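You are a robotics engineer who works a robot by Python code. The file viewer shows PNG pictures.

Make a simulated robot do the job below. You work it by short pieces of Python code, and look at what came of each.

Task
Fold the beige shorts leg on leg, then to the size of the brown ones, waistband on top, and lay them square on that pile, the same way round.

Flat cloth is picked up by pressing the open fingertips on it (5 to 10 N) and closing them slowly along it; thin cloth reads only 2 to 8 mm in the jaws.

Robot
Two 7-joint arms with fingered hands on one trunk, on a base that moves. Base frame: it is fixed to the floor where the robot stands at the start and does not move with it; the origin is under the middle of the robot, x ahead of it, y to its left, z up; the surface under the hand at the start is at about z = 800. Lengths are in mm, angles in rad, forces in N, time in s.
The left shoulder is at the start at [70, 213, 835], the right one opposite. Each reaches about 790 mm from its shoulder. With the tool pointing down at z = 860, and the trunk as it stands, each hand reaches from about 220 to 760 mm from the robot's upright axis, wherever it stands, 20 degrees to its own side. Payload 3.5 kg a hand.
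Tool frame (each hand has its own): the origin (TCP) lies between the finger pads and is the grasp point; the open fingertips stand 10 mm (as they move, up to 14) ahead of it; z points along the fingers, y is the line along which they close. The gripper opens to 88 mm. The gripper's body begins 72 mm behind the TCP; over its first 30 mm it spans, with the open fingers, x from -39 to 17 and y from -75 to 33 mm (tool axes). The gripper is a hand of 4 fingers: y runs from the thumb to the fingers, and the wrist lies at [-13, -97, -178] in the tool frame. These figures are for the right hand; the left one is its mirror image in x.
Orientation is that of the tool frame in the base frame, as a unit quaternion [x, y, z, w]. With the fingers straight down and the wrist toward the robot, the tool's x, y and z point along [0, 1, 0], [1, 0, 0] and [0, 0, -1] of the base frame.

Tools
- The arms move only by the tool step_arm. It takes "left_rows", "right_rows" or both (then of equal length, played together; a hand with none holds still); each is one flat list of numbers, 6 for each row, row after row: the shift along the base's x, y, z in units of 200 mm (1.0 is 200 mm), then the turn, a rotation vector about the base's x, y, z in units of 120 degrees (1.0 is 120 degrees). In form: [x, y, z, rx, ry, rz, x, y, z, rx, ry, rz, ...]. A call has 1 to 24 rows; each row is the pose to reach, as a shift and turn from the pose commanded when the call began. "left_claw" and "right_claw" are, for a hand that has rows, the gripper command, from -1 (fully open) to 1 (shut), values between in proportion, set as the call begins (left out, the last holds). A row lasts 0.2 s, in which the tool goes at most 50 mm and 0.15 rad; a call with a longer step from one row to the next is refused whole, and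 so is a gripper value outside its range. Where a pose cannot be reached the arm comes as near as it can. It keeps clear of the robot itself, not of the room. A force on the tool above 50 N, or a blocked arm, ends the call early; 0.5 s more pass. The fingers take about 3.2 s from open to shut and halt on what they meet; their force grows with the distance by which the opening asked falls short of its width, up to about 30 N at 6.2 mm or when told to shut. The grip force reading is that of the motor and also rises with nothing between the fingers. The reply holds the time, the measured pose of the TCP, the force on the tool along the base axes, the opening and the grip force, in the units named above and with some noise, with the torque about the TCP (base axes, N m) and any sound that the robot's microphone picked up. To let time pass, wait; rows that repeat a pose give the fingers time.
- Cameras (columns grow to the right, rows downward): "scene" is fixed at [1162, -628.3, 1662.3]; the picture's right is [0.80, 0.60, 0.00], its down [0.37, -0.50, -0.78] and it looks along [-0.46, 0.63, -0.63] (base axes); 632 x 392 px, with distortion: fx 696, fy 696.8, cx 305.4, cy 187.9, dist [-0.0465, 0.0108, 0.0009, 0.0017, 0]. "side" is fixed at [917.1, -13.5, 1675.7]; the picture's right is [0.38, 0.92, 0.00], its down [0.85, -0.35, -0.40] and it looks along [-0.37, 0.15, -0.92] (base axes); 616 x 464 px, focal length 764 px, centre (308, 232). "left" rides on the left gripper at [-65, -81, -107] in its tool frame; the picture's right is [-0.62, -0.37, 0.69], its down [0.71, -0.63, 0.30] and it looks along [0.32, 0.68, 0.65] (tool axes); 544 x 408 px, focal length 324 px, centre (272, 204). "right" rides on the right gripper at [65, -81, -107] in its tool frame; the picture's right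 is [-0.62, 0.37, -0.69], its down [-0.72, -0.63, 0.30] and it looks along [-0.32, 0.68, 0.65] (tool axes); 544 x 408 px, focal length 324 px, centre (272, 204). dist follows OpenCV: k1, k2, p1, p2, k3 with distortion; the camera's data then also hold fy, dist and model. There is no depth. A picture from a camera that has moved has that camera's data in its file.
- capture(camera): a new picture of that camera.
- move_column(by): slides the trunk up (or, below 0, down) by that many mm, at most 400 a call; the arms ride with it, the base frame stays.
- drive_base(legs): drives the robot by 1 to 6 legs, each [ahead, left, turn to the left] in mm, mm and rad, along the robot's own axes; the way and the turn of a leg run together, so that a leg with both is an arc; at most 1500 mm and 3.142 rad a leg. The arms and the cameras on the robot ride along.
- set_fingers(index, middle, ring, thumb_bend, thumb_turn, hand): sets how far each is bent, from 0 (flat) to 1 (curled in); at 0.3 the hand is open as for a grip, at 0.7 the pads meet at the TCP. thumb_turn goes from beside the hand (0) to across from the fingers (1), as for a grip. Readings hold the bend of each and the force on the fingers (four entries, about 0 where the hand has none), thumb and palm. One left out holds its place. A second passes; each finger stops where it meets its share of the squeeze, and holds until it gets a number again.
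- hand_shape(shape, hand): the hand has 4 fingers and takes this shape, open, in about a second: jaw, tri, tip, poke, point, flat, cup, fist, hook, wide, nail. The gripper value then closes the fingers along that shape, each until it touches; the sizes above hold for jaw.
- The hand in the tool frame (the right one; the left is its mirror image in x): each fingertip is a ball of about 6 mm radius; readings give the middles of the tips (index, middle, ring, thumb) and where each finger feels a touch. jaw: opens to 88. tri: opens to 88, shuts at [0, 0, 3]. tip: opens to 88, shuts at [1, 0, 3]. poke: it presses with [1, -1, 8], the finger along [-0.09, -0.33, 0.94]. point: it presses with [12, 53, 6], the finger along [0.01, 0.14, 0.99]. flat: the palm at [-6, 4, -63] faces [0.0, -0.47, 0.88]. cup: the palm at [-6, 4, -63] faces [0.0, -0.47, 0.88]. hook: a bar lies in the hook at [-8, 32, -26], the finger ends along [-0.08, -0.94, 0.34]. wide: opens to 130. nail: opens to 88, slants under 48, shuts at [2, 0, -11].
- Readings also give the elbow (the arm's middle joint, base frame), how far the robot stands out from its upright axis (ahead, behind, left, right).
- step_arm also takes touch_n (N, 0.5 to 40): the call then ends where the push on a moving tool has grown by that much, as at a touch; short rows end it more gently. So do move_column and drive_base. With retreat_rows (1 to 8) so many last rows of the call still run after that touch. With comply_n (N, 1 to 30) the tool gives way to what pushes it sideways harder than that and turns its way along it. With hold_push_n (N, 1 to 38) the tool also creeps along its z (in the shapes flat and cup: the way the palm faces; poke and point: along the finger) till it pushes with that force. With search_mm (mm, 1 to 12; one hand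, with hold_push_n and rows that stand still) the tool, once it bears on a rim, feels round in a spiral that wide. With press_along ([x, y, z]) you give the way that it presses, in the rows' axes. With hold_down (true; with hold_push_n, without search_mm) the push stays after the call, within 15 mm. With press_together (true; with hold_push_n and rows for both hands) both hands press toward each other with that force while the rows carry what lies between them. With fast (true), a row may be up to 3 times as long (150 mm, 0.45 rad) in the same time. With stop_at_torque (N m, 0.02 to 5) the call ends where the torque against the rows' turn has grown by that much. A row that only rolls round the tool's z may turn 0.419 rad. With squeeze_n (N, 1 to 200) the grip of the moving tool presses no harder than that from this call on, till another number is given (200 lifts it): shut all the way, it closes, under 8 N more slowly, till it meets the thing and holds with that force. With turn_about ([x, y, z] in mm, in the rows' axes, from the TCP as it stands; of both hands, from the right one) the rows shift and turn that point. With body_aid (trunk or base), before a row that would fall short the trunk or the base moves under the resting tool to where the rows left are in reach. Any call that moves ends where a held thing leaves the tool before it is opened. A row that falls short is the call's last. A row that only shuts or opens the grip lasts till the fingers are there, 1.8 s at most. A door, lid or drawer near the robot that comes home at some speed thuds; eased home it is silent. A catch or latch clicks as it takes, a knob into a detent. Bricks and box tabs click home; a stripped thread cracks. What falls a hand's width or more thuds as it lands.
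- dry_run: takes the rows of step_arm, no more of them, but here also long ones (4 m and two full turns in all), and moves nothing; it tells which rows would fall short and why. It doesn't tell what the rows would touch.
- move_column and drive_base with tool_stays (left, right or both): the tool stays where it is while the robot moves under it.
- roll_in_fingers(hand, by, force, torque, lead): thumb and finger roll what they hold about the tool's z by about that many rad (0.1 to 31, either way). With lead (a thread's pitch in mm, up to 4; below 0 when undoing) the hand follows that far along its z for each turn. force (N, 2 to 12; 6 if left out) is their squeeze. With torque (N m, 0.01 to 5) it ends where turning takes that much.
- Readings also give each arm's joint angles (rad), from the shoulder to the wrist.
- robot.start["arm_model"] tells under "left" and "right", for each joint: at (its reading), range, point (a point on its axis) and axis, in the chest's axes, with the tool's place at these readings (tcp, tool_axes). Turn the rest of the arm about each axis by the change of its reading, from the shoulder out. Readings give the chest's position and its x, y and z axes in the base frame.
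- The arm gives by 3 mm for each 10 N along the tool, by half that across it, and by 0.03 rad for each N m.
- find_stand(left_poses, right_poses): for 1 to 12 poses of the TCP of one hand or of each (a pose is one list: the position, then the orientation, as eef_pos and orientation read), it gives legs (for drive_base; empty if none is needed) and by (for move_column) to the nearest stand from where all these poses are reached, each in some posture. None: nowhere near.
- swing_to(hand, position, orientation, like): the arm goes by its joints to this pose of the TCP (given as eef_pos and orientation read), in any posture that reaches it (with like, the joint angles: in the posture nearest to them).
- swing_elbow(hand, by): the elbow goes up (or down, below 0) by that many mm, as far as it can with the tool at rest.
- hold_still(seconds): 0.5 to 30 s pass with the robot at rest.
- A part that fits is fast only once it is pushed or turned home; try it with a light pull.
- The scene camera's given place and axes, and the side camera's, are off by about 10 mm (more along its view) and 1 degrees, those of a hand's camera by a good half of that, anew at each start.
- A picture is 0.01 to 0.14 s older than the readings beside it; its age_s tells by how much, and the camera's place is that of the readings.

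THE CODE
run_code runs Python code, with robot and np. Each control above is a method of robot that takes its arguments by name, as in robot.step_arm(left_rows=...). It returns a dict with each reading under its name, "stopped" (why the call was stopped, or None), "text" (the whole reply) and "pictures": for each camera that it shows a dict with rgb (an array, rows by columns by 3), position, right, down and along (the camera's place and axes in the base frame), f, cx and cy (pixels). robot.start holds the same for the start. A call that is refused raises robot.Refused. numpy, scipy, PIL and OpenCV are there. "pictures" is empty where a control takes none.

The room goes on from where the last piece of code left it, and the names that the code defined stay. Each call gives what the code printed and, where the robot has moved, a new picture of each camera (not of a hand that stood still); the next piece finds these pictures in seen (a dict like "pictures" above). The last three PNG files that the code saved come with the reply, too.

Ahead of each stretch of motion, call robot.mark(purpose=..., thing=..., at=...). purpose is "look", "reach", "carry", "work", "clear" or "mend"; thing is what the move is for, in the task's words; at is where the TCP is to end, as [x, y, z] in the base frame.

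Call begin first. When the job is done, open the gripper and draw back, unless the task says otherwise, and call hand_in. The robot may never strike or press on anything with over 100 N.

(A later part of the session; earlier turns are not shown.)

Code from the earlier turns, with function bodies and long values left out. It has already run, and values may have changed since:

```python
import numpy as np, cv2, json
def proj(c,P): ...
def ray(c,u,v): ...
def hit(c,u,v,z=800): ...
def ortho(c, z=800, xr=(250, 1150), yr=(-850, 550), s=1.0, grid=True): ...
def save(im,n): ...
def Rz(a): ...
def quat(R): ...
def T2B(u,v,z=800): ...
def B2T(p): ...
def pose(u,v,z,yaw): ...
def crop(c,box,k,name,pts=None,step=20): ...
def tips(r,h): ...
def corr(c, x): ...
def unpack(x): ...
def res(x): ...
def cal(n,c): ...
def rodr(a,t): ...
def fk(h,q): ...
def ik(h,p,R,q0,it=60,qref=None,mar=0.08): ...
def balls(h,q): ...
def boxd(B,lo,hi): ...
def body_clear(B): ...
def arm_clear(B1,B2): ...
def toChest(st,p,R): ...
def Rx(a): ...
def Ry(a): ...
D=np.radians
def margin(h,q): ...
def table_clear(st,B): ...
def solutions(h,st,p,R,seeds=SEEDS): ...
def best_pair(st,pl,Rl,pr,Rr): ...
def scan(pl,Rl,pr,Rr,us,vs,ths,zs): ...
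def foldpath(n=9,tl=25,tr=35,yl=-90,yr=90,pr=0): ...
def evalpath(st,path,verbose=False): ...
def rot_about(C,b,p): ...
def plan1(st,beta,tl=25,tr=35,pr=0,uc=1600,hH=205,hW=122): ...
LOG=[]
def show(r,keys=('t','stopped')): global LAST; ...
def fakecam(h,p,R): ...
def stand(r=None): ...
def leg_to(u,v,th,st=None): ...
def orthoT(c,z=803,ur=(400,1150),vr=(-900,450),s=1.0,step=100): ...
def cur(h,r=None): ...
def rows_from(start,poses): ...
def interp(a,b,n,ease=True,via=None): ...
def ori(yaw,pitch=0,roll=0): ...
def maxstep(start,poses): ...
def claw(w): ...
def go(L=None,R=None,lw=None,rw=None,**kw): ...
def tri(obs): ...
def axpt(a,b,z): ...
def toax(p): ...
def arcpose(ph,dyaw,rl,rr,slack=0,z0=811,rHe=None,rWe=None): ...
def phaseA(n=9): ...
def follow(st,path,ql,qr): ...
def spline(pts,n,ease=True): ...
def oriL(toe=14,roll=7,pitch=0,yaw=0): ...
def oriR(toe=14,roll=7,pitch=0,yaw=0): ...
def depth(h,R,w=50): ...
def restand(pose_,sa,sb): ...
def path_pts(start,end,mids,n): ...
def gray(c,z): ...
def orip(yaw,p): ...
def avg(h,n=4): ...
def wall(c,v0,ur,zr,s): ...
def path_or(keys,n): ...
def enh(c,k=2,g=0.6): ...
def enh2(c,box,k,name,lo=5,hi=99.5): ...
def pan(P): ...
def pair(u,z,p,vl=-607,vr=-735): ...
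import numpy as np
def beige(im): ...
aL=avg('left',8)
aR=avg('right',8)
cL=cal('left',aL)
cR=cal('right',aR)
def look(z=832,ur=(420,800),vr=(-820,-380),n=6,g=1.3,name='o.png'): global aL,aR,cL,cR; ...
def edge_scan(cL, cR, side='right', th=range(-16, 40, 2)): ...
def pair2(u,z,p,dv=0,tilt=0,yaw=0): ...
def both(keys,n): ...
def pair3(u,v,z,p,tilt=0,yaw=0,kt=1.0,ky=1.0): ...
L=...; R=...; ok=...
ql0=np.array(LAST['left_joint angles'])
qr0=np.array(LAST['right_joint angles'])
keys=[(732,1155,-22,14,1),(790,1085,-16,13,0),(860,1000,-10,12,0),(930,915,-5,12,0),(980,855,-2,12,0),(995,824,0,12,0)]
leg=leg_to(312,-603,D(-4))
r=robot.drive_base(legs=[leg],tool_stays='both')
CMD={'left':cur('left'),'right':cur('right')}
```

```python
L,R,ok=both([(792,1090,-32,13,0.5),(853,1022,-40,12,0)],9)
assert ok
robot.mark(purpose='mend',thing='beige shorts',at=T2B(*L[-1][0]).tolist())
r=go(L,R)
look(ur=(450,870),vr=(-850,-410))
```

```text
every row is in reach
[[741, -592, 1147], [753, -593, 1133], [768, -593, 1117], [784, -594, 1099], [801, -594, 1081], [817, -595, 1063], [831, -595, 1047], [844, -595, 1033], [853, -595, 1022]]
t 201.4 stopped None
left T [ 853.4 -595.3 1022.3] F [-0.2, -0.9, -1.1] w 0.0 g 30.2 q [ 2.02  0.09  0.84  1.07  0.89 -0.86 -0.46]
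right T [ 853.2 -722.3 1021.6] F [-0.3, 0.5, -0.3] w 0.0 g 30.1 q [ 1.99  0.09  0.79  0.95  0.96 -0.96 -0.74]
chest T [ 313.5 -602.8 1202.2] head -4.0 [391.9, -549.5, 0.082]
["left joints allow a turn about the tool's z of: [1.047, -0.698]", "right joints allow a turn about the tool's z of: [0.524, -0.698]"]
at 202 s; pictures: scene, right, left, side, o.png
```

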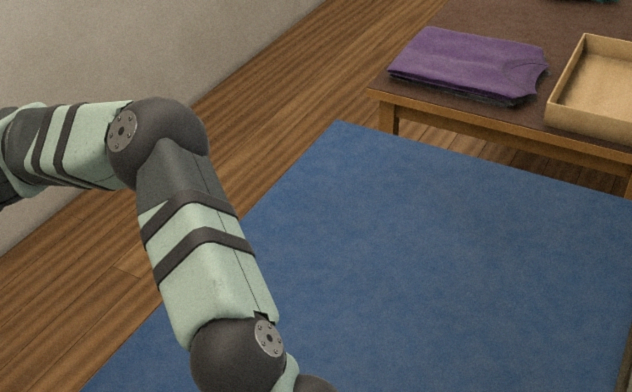

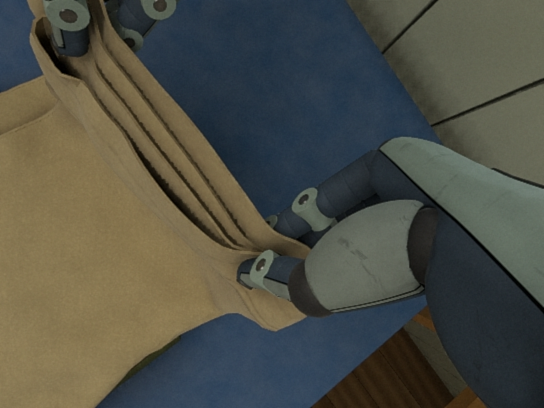

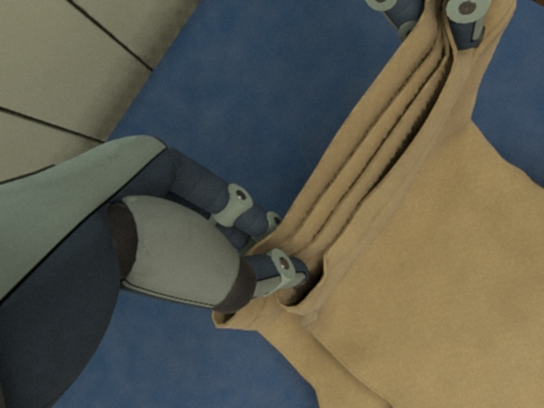

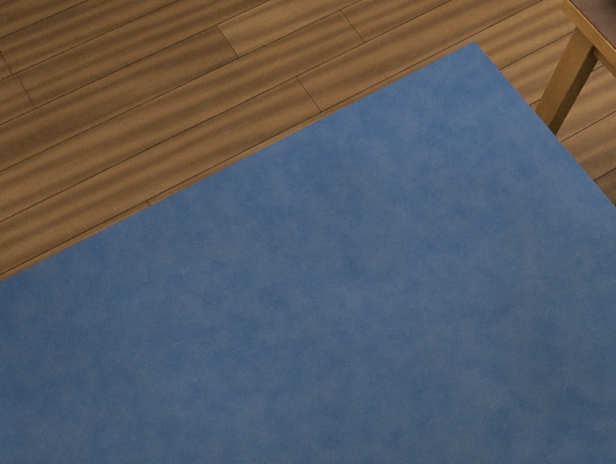

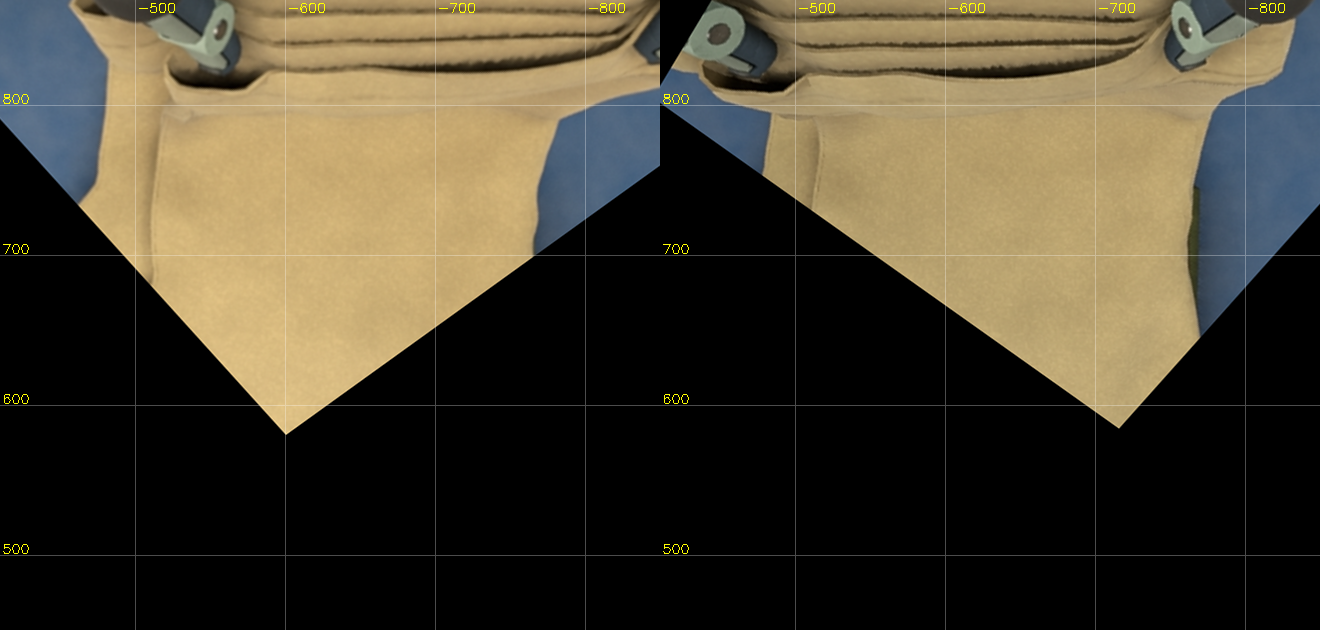

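```python
P43=dict(seen)
L,R,ok=both([(910,938,-28,12,0),(950,875,-16,12,0),(970,838,-8,12,0)],10)
assert ok
robot.mark(purpose='mend',thing='beige shorts',at=T2B(*L[-1][0]).tolist())
r=go(L,R)
look(z=812,ur=(700,1080),vr=(-850,-410))
```

```text
every row is in reach
[[862, -595, 1010], [873, -595, 994], [886, -595, 975], [900, -595, 954], [914, -595, 932], [929, -595, 909], [942, -595, 888], [954, -595, 868], [963, -595, 852], [970, -595, 838]]
t 204.7 stopped None
left T [ 970.5 -594.5  837.1] F [-0.5, -0.6, -0.1] w 0.0 g 29.7 q [ 1.59  0.04  0.72  0.84  0.42 -0.18 -0.52]
right T [ 971.5 -722.2  838. ] F [-0.3, -0.2, 0.0] w 0.0 g 29.8 q [ 1.53  0.07  0.78  0.71  0.4  -0.32 -0.76]
chest T [ 313.8 -602.8 1202.2] head -4.0 [391.9, -549.5, 0.082]
["left joints allow a turn about the tool's z of: [0.698, -0.524]", "right joints allow a turn about the tool's z of: [0.524, -0.349]"]
at 205 s; pictures: scene, right, left, side, o.png
```

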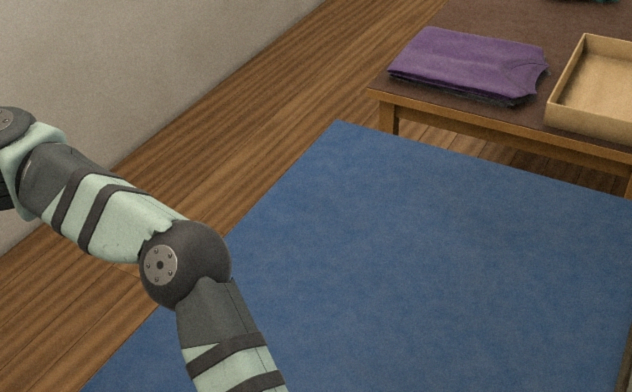

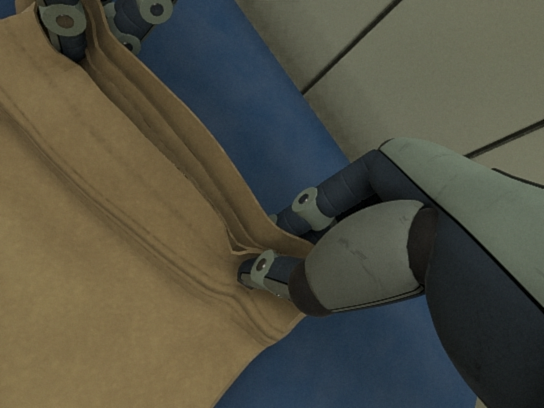

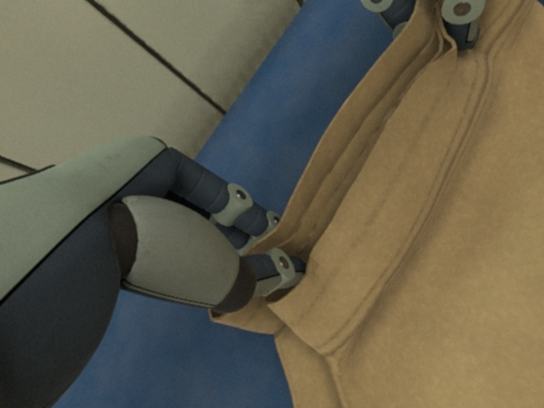

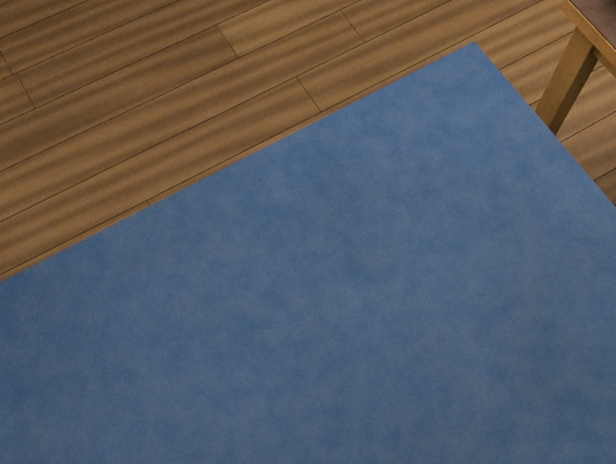

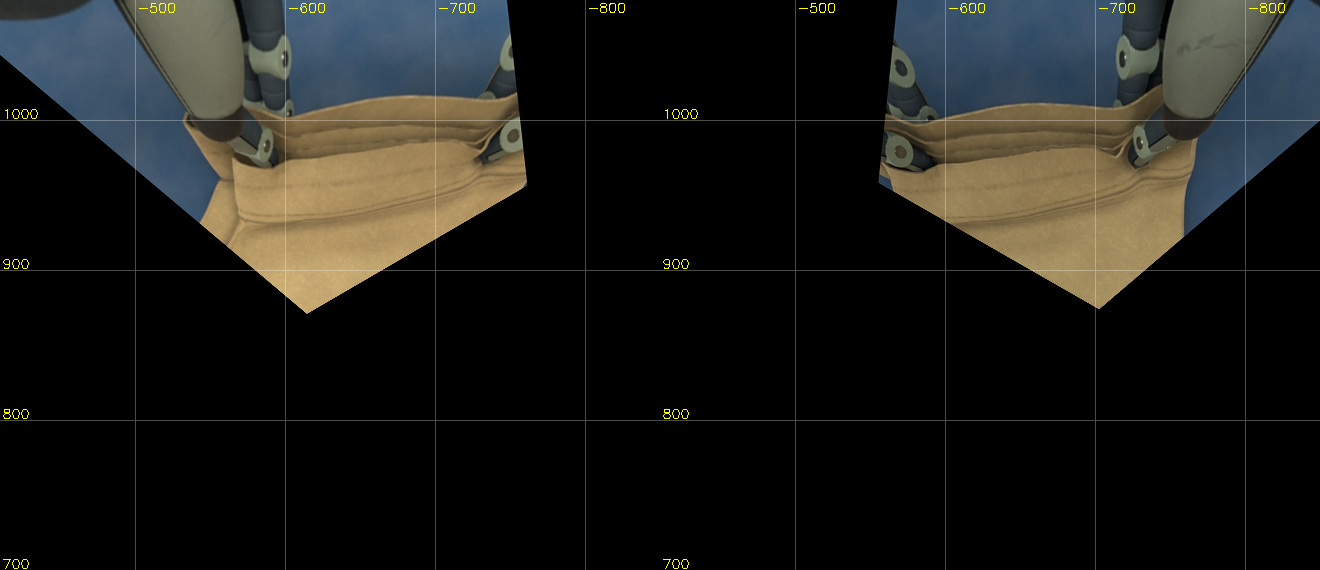

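```python
P44=dict(seen)
eL=(np.array([992,-596,826.]),oriL(pitch=-5)); eR=(np.array([979,-722,826.]),oriR(pitch=-5))
L=interp(CMD['left'],eL,5); R=interp(CMD['right'],eR,5)
d=robot.dry_run(left_rows=rows_from(CMD['left'],L),right_rows=rows_from(CMD['right'],R)); assert 'every row' in d['text'],d['text']
robot.mark(purpose='mend',thing='beige shorts',at=T2B(*L[-1][0]).tolist())
r=go(L,R)
look(z=815,ur=(800,1080),vr=(-850,-410))
```

```text
t 206.8 stopped None
left T [ 992.4 -596.3  826.2] F [-0.8, -0.3, 0.3] w 0.0 g 29.5 q [ 1.5  -0.02  0.69  0.65  0.36 -0.22 -0.55]
right T [ 981.  -721.1  826.5] F [-0.1, -0.5, 0.4] w 0.0 g 30.2 q [ 1.48  0.05  0.78  0.64  0.34 -0.29 -0.78]
chest T [ 313.6 -602.8 1202.2] head -4.0 [391.9, -549.5, 0.082]
["left joints allow a turn about the tool's z of: [0.349, -0.349]", "right joints allow a turn about the tool's z of: [0.524, -0.349]"]
at 207 s; pictures: scene, right, left, side, o.png
```

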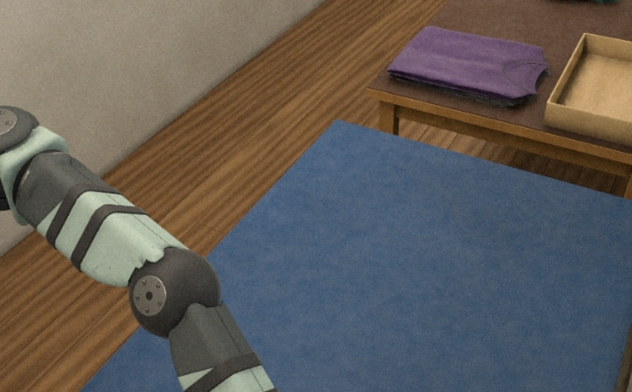

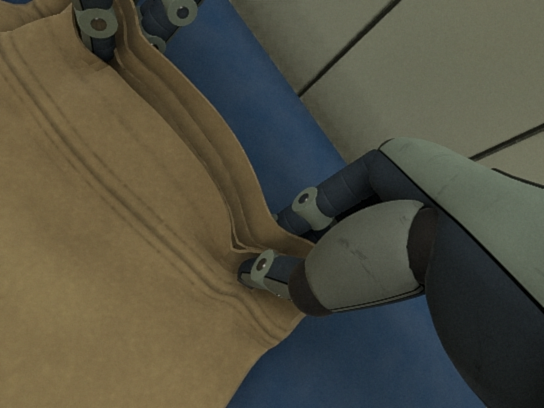

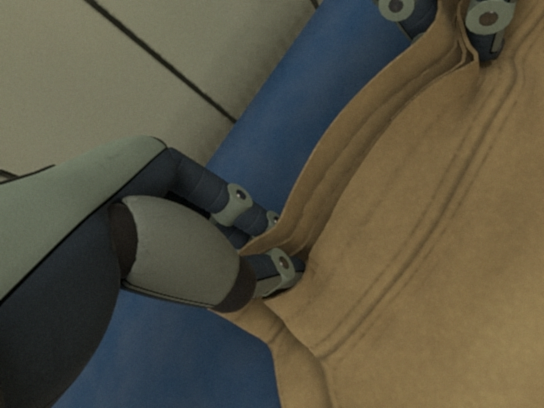

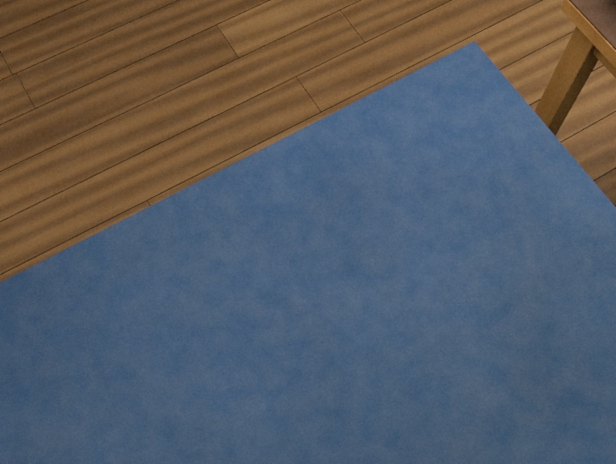

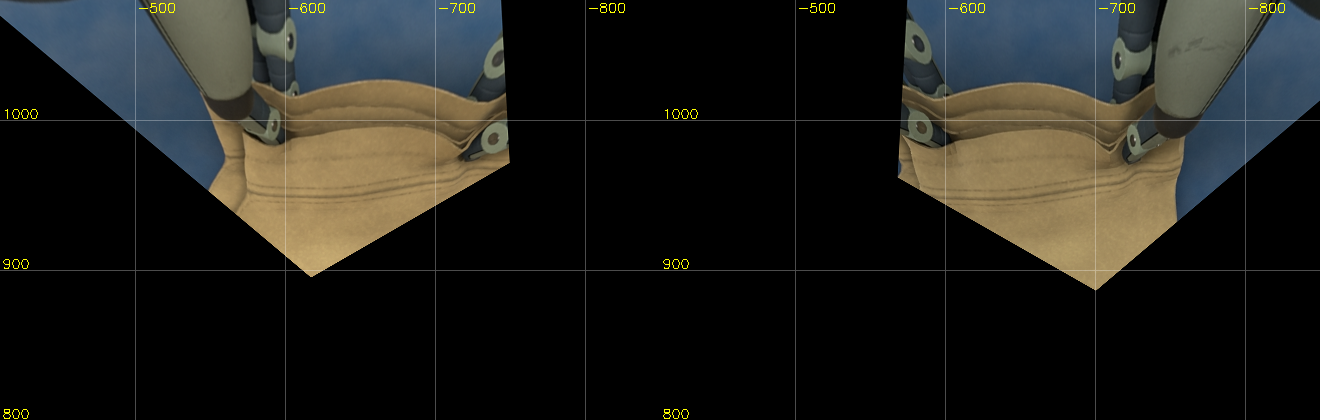

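```python
P45=dict(seen)
MASK=np.zeros((408,544),np.uint8); cv2.fillPoly(MASK,[np.array([(0,170),(150,125),(190,130),(290,170),(325,290),(300,310),(240,325),(125,300),(115,335),(60,408),(0,408)])],1)
def vis(h,p,R,pts,m=8):
    c=fakecam(h,p,R); uv=proj(c,np.array([T2B(*q) for q in pts])); out=[]
    for x,y in uv:
        if not(np.isfinite(x) and m<x<544-m and m<y<408-m): out.append(False); continue
        out.append(MASK[int(y),int(x if h=='left' else 543-x)]==0)
    return out,uv
pts=[(490,-500,830),(560,-445,830),(740,-455,830),(900,-500,810),(1010,-545,810),(530,-770,835),(720,-770,835)]
st=stand(); ql0=np.array(LAST['left_joint angles']); qr0=np.array(LAST['right_joint angles'])
best=[]
for u in(760,820,880,940):
  for v in(-400,-460,-520):
    for z in(1020,1080,1140):
      for p in(-45,-35,-25,-15):
        for yaw in(-20,0,20,40):
            R_=oriL(pitch=p,yaw=yaw); ok_,uv=vis('left',np.array([u,v,z],float),R_,pts)
            if sum(ok_)==7: best.append((np.linalg.norm(np.array([u,v,z])-[1000,-596,830])+2*abs(p)+2*abs(yaw),u,v,z,p,yaw))
best.sort(); 
for b in best[:12]:
    q,e,_=ik('left',*toChest(st,np.array(b[1:4],float),oriL(pitch=b[4],yaw=b[5])),ql0,it=30); print(np.round(b),round(e),q.round(2))
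```

```text
at 207 s; pictures: none, as the robot has not moved
```

```python
pL,RL=cur('left'); c=fakecam('left',pL,RL); print(c['position'],B2T(seen['left']['position']) if 'left' in seen else B2T(P45['left']['position']))
def vis(h,p,R,pts,m=8):
    c=fakecam(h,p,R); uv=proj(c,np.array(pts,float)); out=[]
    for x,y in uv:
        if not(np.isfinite(x) and m<x<544-m and m<y<408-m): out.append(False); continue
        out.append(MASK[int(y),int(x if h=='left' else 543-x)]==0)
    return out,uv
best=[]
for u in(640,700,760,820,880,940):
  for v in(-340,-400,-460,-520):
    for z in(1020,1080,1140):
      for p in(-45,-35,-25,-15):
        for yaw in(-20,0,20,40):
            R_=oriL(pitch=p,yaw=yaw); ok_,uv=vis('left',np.array([u,v,z],float),R_,pts)
            if sum(ok_)==7: best.append((np.linalg.norm(np.array([u,v,z])-[1000,-596,830])+2*abs(p)+2*abs(yaw),u,v,z,p,yaw))
best.sort(); 
for b in best[:12]:
    q,e,_=ik('left',*toChest(st,np.array(b[1:4],float),oriL(pitch=b[4],yaw=b[5])),ql0,it=30); print(np.round(b),round(e),q.round(2))
```

```text
[ 907.15728388 -626.4827366   945.94698477] [ 906.81060393 -626.82022032  945.6       ]
at 207 s; pictures: none, as the robot has not moved
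```

```python
pts=[(500,-500,830),(560,-445,830),(740,-455,830),(900,-500,810),(1000,-550,810),(530,-770,835),(720,-770,835)]
best=[]
for u in(640,700,760,820,880,940):
  for v in(-280,-340,-400,-460,-520):
    for z in(1020,1080,1140,1200):
      for p in(-45,-35,-25,-15,0):
        for yaw in(-60,-40,-20,0,20,40):
            R_=oriL(pitch=p,yaw=yaw); ok_,uv=vis('left',np.array([u,v,z],float),R_,pts,4)
            sc=sum(ok_[:5])*2+sum(ok_[5:])
            best.append((-sc,np.linalg.norm(np.array([u,v,z])-[1000,-596,830])+2*abs(p)+2*abs(yaw),u,v,z,p,yaw,ok_))
best.sort(key=lambda b:b[:2]); n=0
for b in best[:400]:
    q,e,_=ik('left',*toChest(st,np.array(b[2:5],float),oriL(pitch=b[5],yaw=b[6])),ql0,it=30)
    if e<1: print(b[0],round(b[1]),b[2:7],[int(x) for x in b[7]],q.round(2)); n+=1
    if n>14: break
```

```text
-12 595 (640, -520, 1080, -15, -60) [1, 1, 1, 1, 1, 1, 1] [ 2.25  0.85  1.3   2.3   0.95 -0.5  -1.05]
-12 605 (700, -400, 1200, -45, 0) [1, 1, 1, 1, 1, 1, 1] [ 2.78  0.56  0.57  1.69  1.19 -1.16 -0.74]
-12 608 (700, -520, 1140, -25, -60) [1, 1, 1, 1, 1, 1, 1] [ 2.44  0.55  1.08  1.86  1.   -0.86 -1.23]
-12 609 (640, -460, 1080, -15, -60) [1, 1, 1, 1, 1, 1, 1] [ 2.33  1.04  1.22  2.32  1.05 -0.59 -1.24]
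-12 615 (640, -520, 1080, -25, -60) [1, 1, 1, 1, 1, 1, 1] [ 2.32  0.68  1.2   2.2   0.96 -0.62 -1.02]
-12 631 (640, -520, 1140, -15, -60) [1, 1, 1, 1, 1, 1, 1] [ 2.37  0.83  1.37  2.21  1.01 -0.69 -1.03]
-12 644 (640, -460, 1140, -15, -60) [1, 1, 1, 1, 1, 1, 1] [ 2.46  1.01  1.28  2.23  1.11 -0.77 -1.22]
-12 651 (640, -520, 1140, -25, -60) [1, 1, 1, 1, 1, 1, 1] [ 2.44  0.67  1.26  2.11  1.03 -0.81 -1.03]
-12 672 (640, -520, 1200, -15, -60) [1, 1, 1, 1, 1, 1, 1] [ 2.49  0.79  1.4   2.08  1.08 -0.87 -1.06]
-12 692 (640, -520, 1200, -25, -60) [1, 1, 1, 1, 1, 1, 1] [ 2.57  0.62  1.26  1.97  1.11 -0.99 -1.1 ]
-11 449 (880, -460, 1140, -45, 0) [1, 1, 1, 1, 1, 0, 1] [ 2.22  0.14  0.24  0.87  0.19 -1.48 -0.17]
-11 499 (820, -400, 1140, -45, 0) [1, 1, 1, 1, 1, 0, 1] [ 2.4   0.31  0.36  1.2   0.83 -1.29 -0.73]
-11 502 (880, -460, 1200, -45, 0) [1, 1, 1, 1, 1, 0, 1] [ 2.23  0.14  0.22  0.69 -0.04 -1.67  0.05]
-11 503 (820, -460, 1200, -35, 0) [1, 1, 1, 1, 1, 0, 1] [ 2.52  0.3   0.59  1.26  0.96 -1.16 -0.67]
-11 513 (820, -460, 1140, -45, 20) [1, 1, 1, 1, 1, 0, 1] [ 2.42  0.4   0.62  1.36  0.9  -1.06 -0.26]
at 207 s; pictures: none, as the robot has not moved
```

```python
a=CMD['left']
L=interp(a,(np.array([1012,-596,826.]),oriL(pitch=4)),5,ease=False)+interp((np.array([1012,-596,826.]),oriL(pitch=4)),(np.array([1016,-594,856.]),oriL(pitch=10)),3)
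d=robot.dry_run(left_rows=rows_from(CMD['left'],L)); assert 'every row' in d['text'],d['text']
robot.mark(purpose='mend',thing='beige shorts',at=T2B(*L[-1][0]).tolist())
r=go(L,None,lw=52)
look(z=812,ur=(850,1100),vr=(-830,-470))
```

```text
t 209.0 stopped None
left T [1016.1 -593.9  856.3] F [-0.1, -0.5, -0.1] w 53.3 g 0.0 q [ 1.58  0.08  0.73  0.92  0.26  0.16 -0.61]
right T [ 981.2 -721.1  826.3] F [-0.1, 0.0, 0.6] w 0.0 g 30.2 q [ 1.48  0.05  0.78  0.64  0.34 -0.29 -0.78]
chest T [ 313.9 -602.6 1202.5] head -4.0 [391.9, -549.5, 0.082]
["left joints allow a turn about the tool's z of: [0.698, -0.698]"]
at 209 s; pictures: scene, left, side, o.png
```

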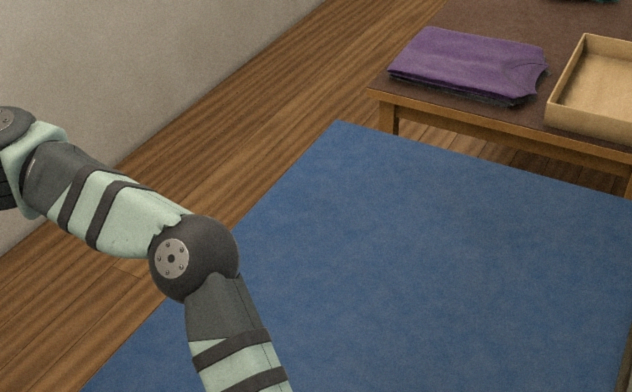

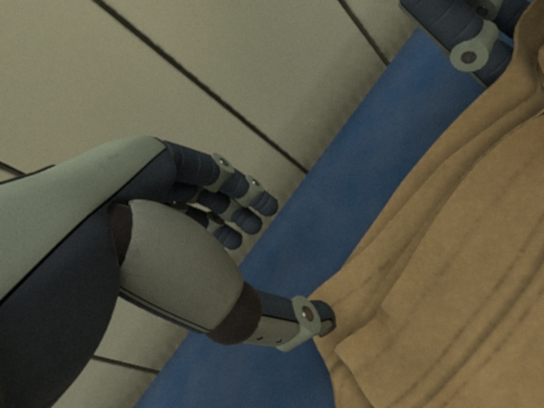

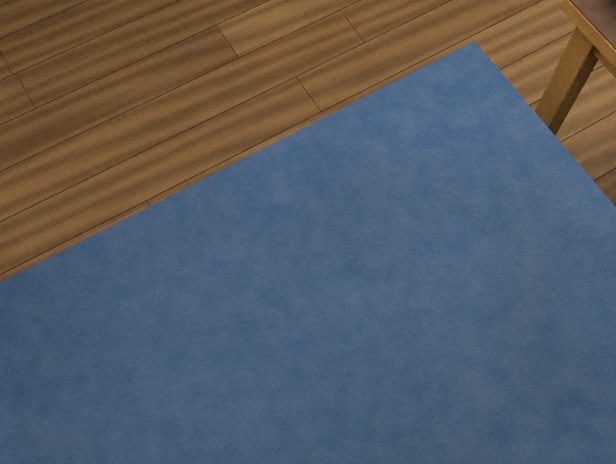

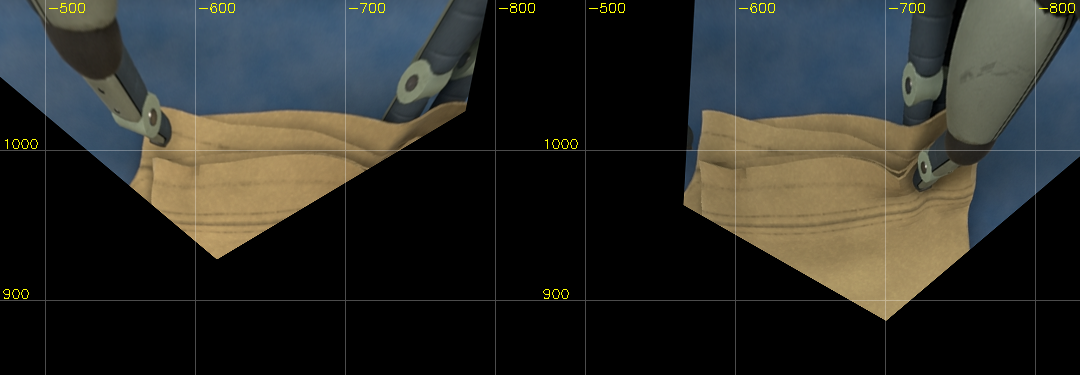

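```python
P46=dict(seen)
i2=enh2(aL,(280,208,480,408),3.5,None); i1=enh2(aR,(0,0,200,200),3.5,None)
save(np.hstack([i2,i1]),'r.png')
```

```text
at 209 s; pictures: r.png
```

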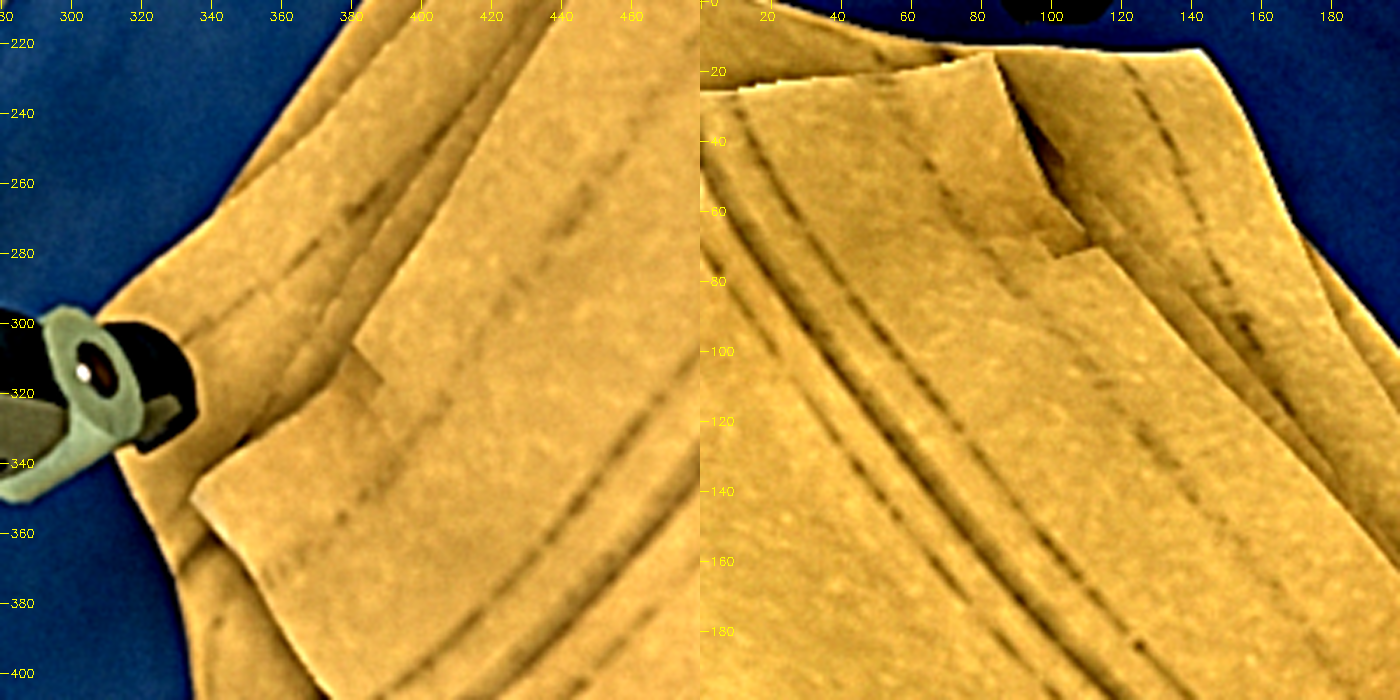

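```python
print('near corner',tri([(cL,(335,350)),(cR,(84,15))]))
print('pleat',tri([(cL,(381,306)),(cR,(114,71))]))
print('pleat2',tri([(cL,(390,318)),(cR,(101,74))]))
for z in (805,810,815): print(z,'far corner',B2T(hit(cR,143,14,z)).round(1))
print(B2T(tips(LAST,'left')[3]),[B2T(t).round(1) for t in tips(LAST,'left')])
print(depth('left',oriL(pitch=10),53))
print([ (r_['t'],r_['left_force'],B2T(r_['left_eef_pos']).round(1)) for r_ in LOG if 52<r_['t']<72])
```

```text
near corner (array([ 999.5, -569.1,  804.3]), [0.0, 0.0])
pleat (array([ 994.6, -601.9,  803.5]), [1.3, 1.1])
pleat2 (array([ 989. , -600.2,  800.7]), [1.0, 0.9])
805 far corner [1033.4 -572.3  805. ]
810 far corner [1028.5 -576.6  810. ]
815 far corner [1023.6 -580.9  815. ]
[ 985.23393501 -586.61974203  846.55566261] [array([1045.7, -607.3,  859.9]), array([1049.3, -593.5,  859.3]), array([1052.9, -579.2,  861.8]), array([ 985.2, -586.6,  846.6])]
[[ 30.2 -12.8   3.6]
 [ 33.8   0.8   3.1]
 [ 36.8  14.3   4.7]
 [-30.4   7.5  -9. ]]
[(53.0, [-0.3, -0.6, 0.9], array([978. ,  90.2, 823.1])), (54.6, [0.3, -1.6, 5.0], array([978.5,  89.9, 815.4])), (58.3, [-1.3, -1.6, 7.2], array([977.9,  90.3, 815.1])), (59.9, [-0.1, -2.6, -0.1], array([965.1,  90.2, 874.3])), (61.5, [-0.5, -1.7, 2.9], array([978.3,  89.7, 818.9])), (62.9, [-0.3, -0.7, 0.0], array([978.6,  89.8, 817.4])), (64.9, [-0.2, -0.8, -0.4], array([984.8,  83.9, 842.1])), (67.0, [-1.6, 0.2, 9.5], array([984.1,  72.8, 811.6])), (70.9, [-2.1, -2.0, 11.2], array([983.3,  71.4, 812.2]))]
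at 209 s; pictures: none, as the robot has not moved
```

```python
best=[]
for u in(720,760,800,840):
  for v in(-380,-420,-460,-500):
    for z in(1120,1160,1200):
      for p in(-50,-42,-34):
        for yaw in(-30,-20,-10,0,10):
            R_=oriL(pitch=p,yaw=yaw); ok_,uv=vis('left',np.array([u,v,z],float),R_,pts,3)
            if sum(ok_)==7: best.append((np.linalg.norm(np.array([u,v,z])-[1016,-596,856])+2*abs(p)+2*abs(yaw),u,v,z,p,yaw))
best.sort(); print(best[:5])
b=best[0]; e=(np.array(b[1:4],float),oriL(pitch=b[4],yaw=b[5]))
L=interp(CMD['left'],e,14,via=(950,-520,1060))
d=robot.dry_run(left_rows=rows_from(CMD['left'],L)); print(d['text'][:200]); assert 'every row' in d['text']
ql0=np.array(LAST['left_joint angles']); qr0=np.array(LAST['right_joint angles'])
follow(stand(),[(l,CMD['right']) for l in L[1::3]],ql0,qr0)
robot.mark(purpose='look',thing='beige shorts',at=T2B(*L[-1][0]).tolist())
r=go(L,None)
aL=avg('left',8); cL=cal('left',aL); cL['rgb']=np.clip(cL['rgb']*1.3,0,255).astype(np.uint8)
save(np.hstack([orthoT(cL,832,(440,1080),(-850,-390),1.4),orthoT(cL,808,(440,1080),(-850,-390),1.4)]),'o.png')
```

```text
[(np.float64(562.6827306322216), 800, -420, 1200, -50, -10), (np.float64(563.5169899798711), 760, -420, 1200, -50, 0), (np.float64(583.5169899798711), 760, -420, 1200, -50, -10), (np.float64(590.7525038456401), 720, -420, 1200, -42, -10), (np.float64(610.6012335838423), 720, -380, 1200, -34, -20)]
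every row is in reach
left fingertips at the last pose, as now bent (base frame): [[871.0, -311.0, 1176.0], [872.0, -297.0, 1172.0], [876.0, -283.0, 1171.0], [830.0, -289.0, 1222.0]]
0 0 [139. 127. 166. 102.  46.] [ 1.71  0.14  0.74  1.01  0.36  0.01 -0.59] [ 1.46  0.05  0.77  0.62  0.34 -0.3  -0.78]
0 0 [140. 127. 263. 102. 131.] [ 1.95  0.22  0.74  1.13  0.54 -0.34 -0.58] [ 1.46  0.05  0.77  0.62  0.34 -0.3  -0.78]
0 0 [130. 127. 359. 102. 191.] [ 2.16  0.24  0.68  1.1   0.74 -0.82 -0.67] [ 1.46  0.05  0.77  0.62  0.34 -0.3  -0.78]
0 0 [117. 127. 405. 102. 267.] [ 2.33  0.18  0.45  1.03  0.87 -1.3  -0.83] [ 1.46  0.05  0.77  0.62  0.34 -0.3  -0.78]
0 0 [106. 127. 413. 102. 325.] [ 2.44  0.1   0.18  1.06  0.84 -1.65 -0.95] [ 1.46  0.05  0.77  0.62  0.34 -0.3  -0.78]
t 213.0 stopped None
left T [ 800.1 -420.  1199.7] F [-0.3, -0.1, -0.4] w 53.3 g 0.1 q [ 2.47  0.11  0.19  1.1   0.83 -1.62 -0.92]
right T [ 981.  -720.8  826.5] F [0.0, -0.1, 0.5] w 0.0 g 30.1 q [ 1.48  0.05  0.78  0.64  0.34 -0.29 -0.78]
chest T [ 313.7 -601.9 1202.5] head -4.0 [391.9, -549.5, 0.082]
["left joints allow a turn about the tool's z of: [0.0, -0.698]"]
at 213 s; pictures: scene, left, side, o.png
```

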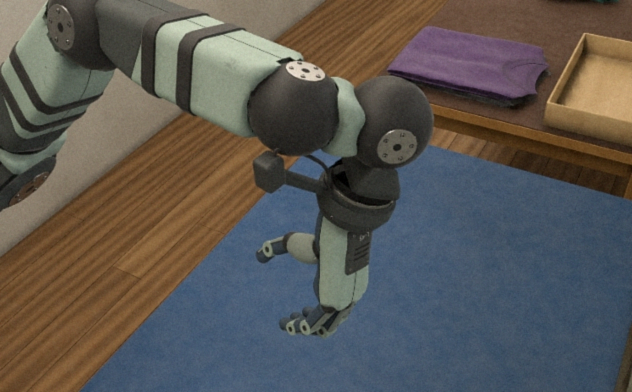

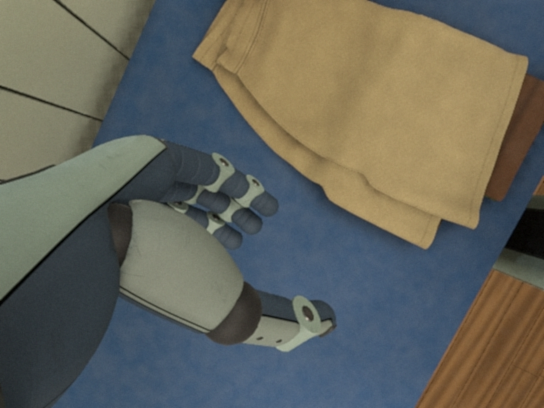

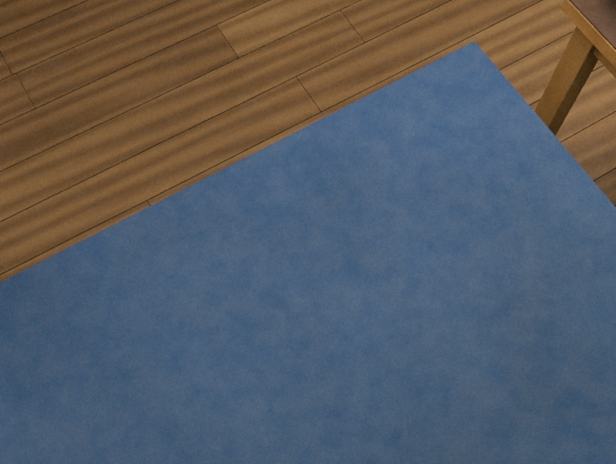

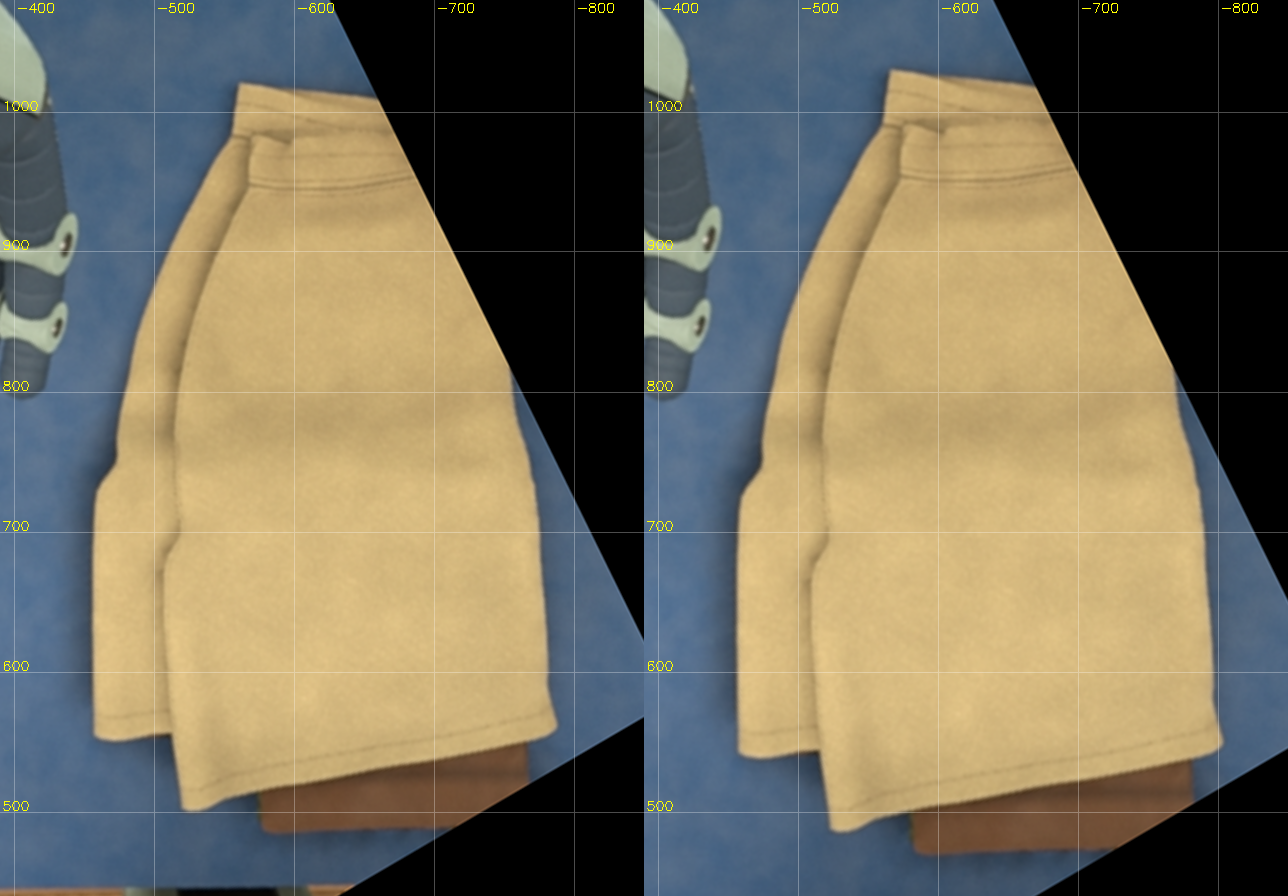

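```python
P47=dict(seen); A47=aL
for nm,uv in(('upL',(474,229)),('loL',(428,248)),('upR',(526,58)),('cross',(441,219))):
    print(nm,[B2T(hit(cL,*uv,z)).round(1).tolist() for z in(810,820,830,840)])
enh2(aL,(380,130,544,280),5,'r.png')
st=stand(); ql0=np.array(LAST['left_joint angles']); qr0=np.array(LAST['right_joint angles'])
for yaw,p in((-90,30),(-75,30),(-60,30),(-100,30),(-90,15),(-75,15)):
    print(yaw,p)
    Rg=oriL(toe=0,pitch=p,yaw=yaw)
    pre=(np.array([517,-500,880.]),Rg)
    L=interp(CMD['left'],pre,16,via=(600,-400,1050))
    path=L+[(np.array([517,-545,826.]),Rg),(np.array([572,-480,850.]),oriL(toe=0,pitch=p,yaw=yaw-8))]
    q=ql0; out=[]
    for i,(pp,RR) in enumerate(path):
        q,e,_=ik('left',*toChest(st,pp,RR),q,it=12); B=balls('left',q)
        if i in(5,10,15,16,17): print('  ',i,round(e),round(body_clear(B)),round(table_clear(st,B)),q.round(2))
    d=robot.dry_run(left_rows=rows_from(CMD['left'],path)); print('  ',d['text'].split('\n')[0][:250])
```

```text
upL [[488.2, -523.3, 810.0], [494.3, -521.9, 820.0], [500.4, -520.6, 830.0], [506.5, -519.3, 840.0]]
loL [[540.4, -461.1, 810.0], [545.5, -460.9, 820.0], [550.7, -460.7, 830.0], [555.8, -460.5, 840.0]]
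upR [[549.8, -799.4, 810.0], [554.8, -792.9, 820.0], [559.8, -786.4, 830.0], [564.7, -780.0, 840.0]]
cross [[544.7, -513.5, 810.0], [549.8, -512.3, 820.0], [554.9, -511.2, 830.0], [559.9, -510.0, 840.0]]
-90 30
   5 0 176 364 [ 2.43  1.09  0.99  2.08  1.08 -0.73 -1.02]
   10 30 124 218 [ 1.87  1.62  1.08  2.43  0.73 -0.37 -1.69]
   15 0 112 99 [ 1.5   1.37  0.65  2.36  0.1  -0.35 -2.47]
   16 0 140 45 [ 1.35  0.96  0.5   2.21 -0.33 -0.23 -2.43]
   17 0 174 69 [ 1.73  0.97  0.28  2.06 -0.27 -0.61 -2.3 ]
   every row is in reach
-75 30
   5 0 167 367 [ 2.44  1.11  1.02  2.13  1.1  -0.65 -0.92]
   10 75 132 214 [ 1.96  1.78  1.02  2.43  0.77 -0.21 -1.6 ]
   15 4 106 97 [ 1.73  1.31  0.11  2.43 -0.34 -0.19 -2.51]
   16 0 128 45 [ 1.28  0.9   0.31  2.27 -0.73 -0.04 -2.48]
   17 0 168 69 [ 1.73  0.96  0.06  2.16 -0.59 -0.4  -2.25]
   left hand would fall short: row 9, 10, 11, 12, 13, 14, 15, 16, 17, 18 (row 9: joint 4 at its end (1 is at the shoulder); short by 5.0 mm and 0.017 rad; another posture of the arm reaches the last pose; with body_aid the robot looks for a place from w
-60 30
   5 0 159 369 [ 2.46  1.13  1.05  2.18  1.13 -0.59 -0.82]
   10 115 141 204 [ 2.18  2.02  0.92  2.43  0.95 -0.08 -1.51]
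   15 39 124 80 [ 2.09  1.77 -0.23  2.43 -0.15 -0.07 -2.64]
   16 0 110 50 [ 2.51  2.11 -0.58  2.34  0.08  0.04 -2.77]
   17 0 156 69 [ 2.5   1.94 -0.2   2.26  0.34 -0.24 -2.5 ]
   left hand would fall short: row 9, 10, 11, 12, 13, 14, 15, 16, 17, 18 (row 9: joint 4 at its end (1 is at the shoulder); short by 31.0 mm and 0.105 rad; another posture of the arm reaches the last pose; with body_aid the robot looks for a place from 
-100 30
   5 0 183 361 [ 2.42  1.06  0.97  2.04  1.06 -0.78 -1.08]
   10 1 117 219 [ 1.87  1.53  1.07  2.43  0.73 -0.48 -1.75]
   15 0 116 99 [ 1.56  1.26  0.66  2.3   0.18 -0.46 -2.47]
   16 0 149 45 [ 1.43  0.88  0.5   2.15 -0.23 -0.35 -2.4 ]
   17 0 177 69 [ 1.75  0.83  0.25  1.99 -0.29 -0.72 -2.3 ]
   every row is in reach
-90 15
   5 0 176 367 [ 2.47  0.98  0.93  2.05  1.08 -0.76 -1.02]
   10 43 118 237 [ 1.92  1.46  1.15  2.43  0.86 -0.29 -1.5 ]
   15 31 114 120 [ 1.41  1.36  0.95  2.43  0.38 -0.04 -2.28]
   16 0 103 78 [ 1.28  1.03  0.83  2.35  0.09  0.11 -2.31]
   17 0 159 102 [ 1.62  1.16  0.75  2.21  0.32 -0.31 -2.32]
   left hand would fall short: row 11, 12, 13, 14, 15, 16, 17 (row 11: joint 4 at its end (1 is at the shoulder); short by 26.0 mm and 0.087 rad; another posture of the arm reaches the last pose; with body_aid the robot looks for a place from which the 
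-75 15
   5 0 170 370 [ 2.48  1.01  0.95  2.09  1.1  -0.7  -0.92]
   10 80 125 238 [ 1.93  1.57  1.18  2.43  0.89 -0.16 -1.36]
   15 75 133 101 [ 1.51  1.48  0.68  2.43  0.17  0.14 -2.31]
   16 0 85 78 [ 1.28  1.02  0.6   2.42 -0.28  0.31 -2.36]
   17 0 141 102 [ 1.73  1.21  0.49  2.31  0.08 -0.13 -2.23]
   left hand would fall short: row 10, 11, 12, 13, 14, 15, 16, 17, 18 (row 10: joint 4 at its end (1 is at the shoulder); short by 30.0 mm and 0.087 rad; another posture of the arm reaches the last pose; with body_aid the robot looks for a place from wh
at 213 s; pictures: scene, side, r.png
```

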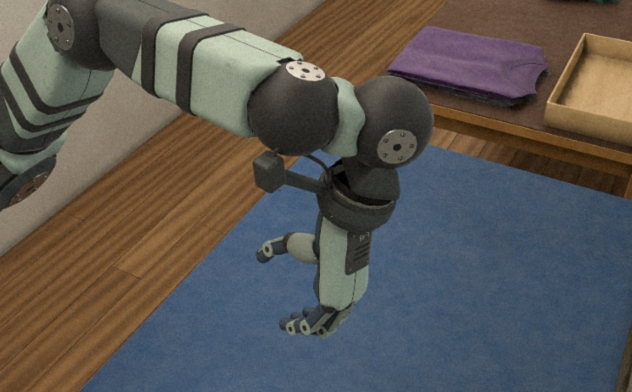

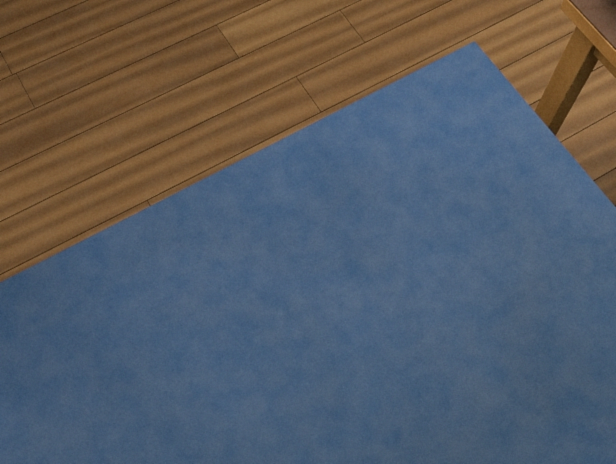

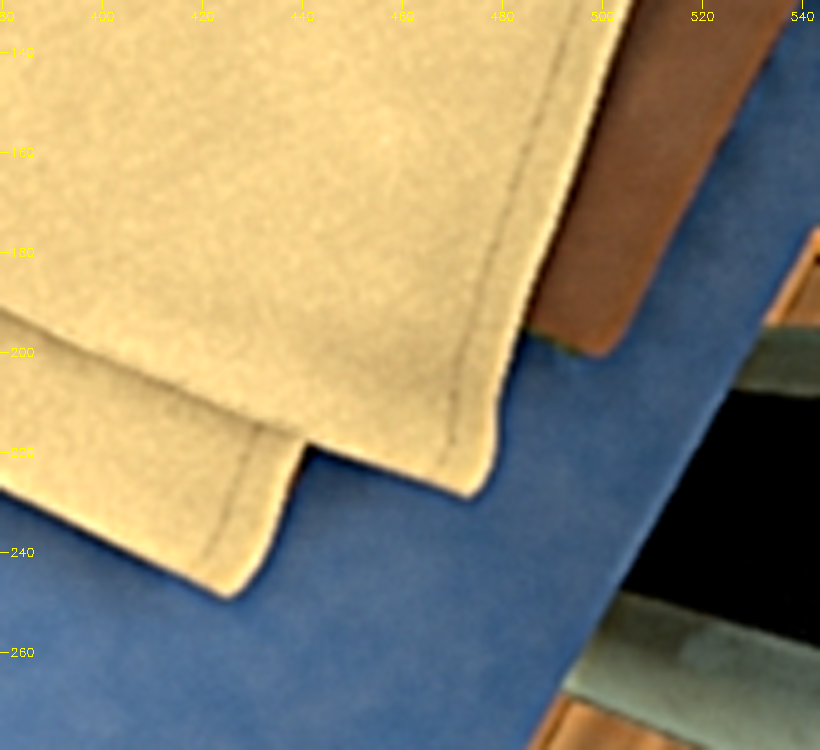

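```python
Rg=oriL(toe=0,pitch=30,yaw=-95)
pre=(np.array([515,-492,872.]),Rg)
L=interp(CMD['left'],pre,18,via=(660,-380,930))
print(maxstep(CMD['left'],L) if False else '')
q=ql0
for i,(pp,RR) in enumerate(L):
    q,e,_=ik('left',*toChest(st,pp,RR),q,it=12); B=balls('left',q)
    if i%3==2: print('  ',i,pp.round(),round(e),round(body_clear(B)),round(table_clear(st,B)),q.round(2))
d=robot.dry_run(left_rows=rows_from(CMD['left'],L)); print(d['text'][:200]); assert 'every row' in d['text']
robot.mark(purpose='mend',thing='beige shorts',at=T2B(*L[-1][0]).tolist())
r=go(L,None,lw=46)
aL=avg('left',8); cL=cal('left',aL); cL['rgb']=np.clip(cL['rgb']*1.3,0,255).astype(np.uint8)
crop(enh(aL),(0,0,544,408),2,'aL.png',step=20)
```

```text
2 [ 764. -412. 1135.] 0 154 407 [ 2.49  0.49  0.55  1.49  0.93 -1.15 -0.97]
   5 [ 716. -410. 1057.] 0 196 328 [ 2.37  0.93  0.81  1.88  0.96 -0.75 -1.1 ]
   8 [ 659. -418.  983.] 0 172 246 [ 2.13  1.28  0.92  2.16  0.85 -0.5  -1.4 ]
   11 [ 602. -438.  926.] 0 141 176 [ 1.84  1.46  0.91  2.29  0.62 -0.41 -1.83]
   14 [ 552. -466.  890.] 0 134 126 [ 1.63  1.44  0.78  2.31  0.37 -0.41 -2.23]
   17 [ 515. -492.  872.] 0 122 91 [ 1.63  1.29  0.49  2.3   0.08 -0.44 -2.49]
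every row is in reach
left fingertips at the last pose, as now bent (base frame): [[579.0, -440.0, 886.0], [593.0, -440.0, 884.0], [607.0, -438.0, 885.0], [580.0, -384.0, 853.0]]
t 217.1 stopped None
left T [ 514.7 -492.2  871.6] F [-0.1, -0.2, 0.0] w 44.6 g 0.0 q [ 1.76  1.2   0.29  2.31 -0.06 -0.43 -2.47]
right T [ 980.8 -720.4  826.5] F [-0.1, -0.2, 0.3] w 0.0 g 30.5 q [ 1.48  0.05  0.78  0.63  0.35 -0.3  -0.78]
chest T [ 312.7 -601.1 1201.5] head -4.0 [391.9, -549.5, 0.082]
["left joints allow a turn about the tool's z of: [0.873, -0.698]"]
at 217 s; pictures: scene, left, side, aL.png
```

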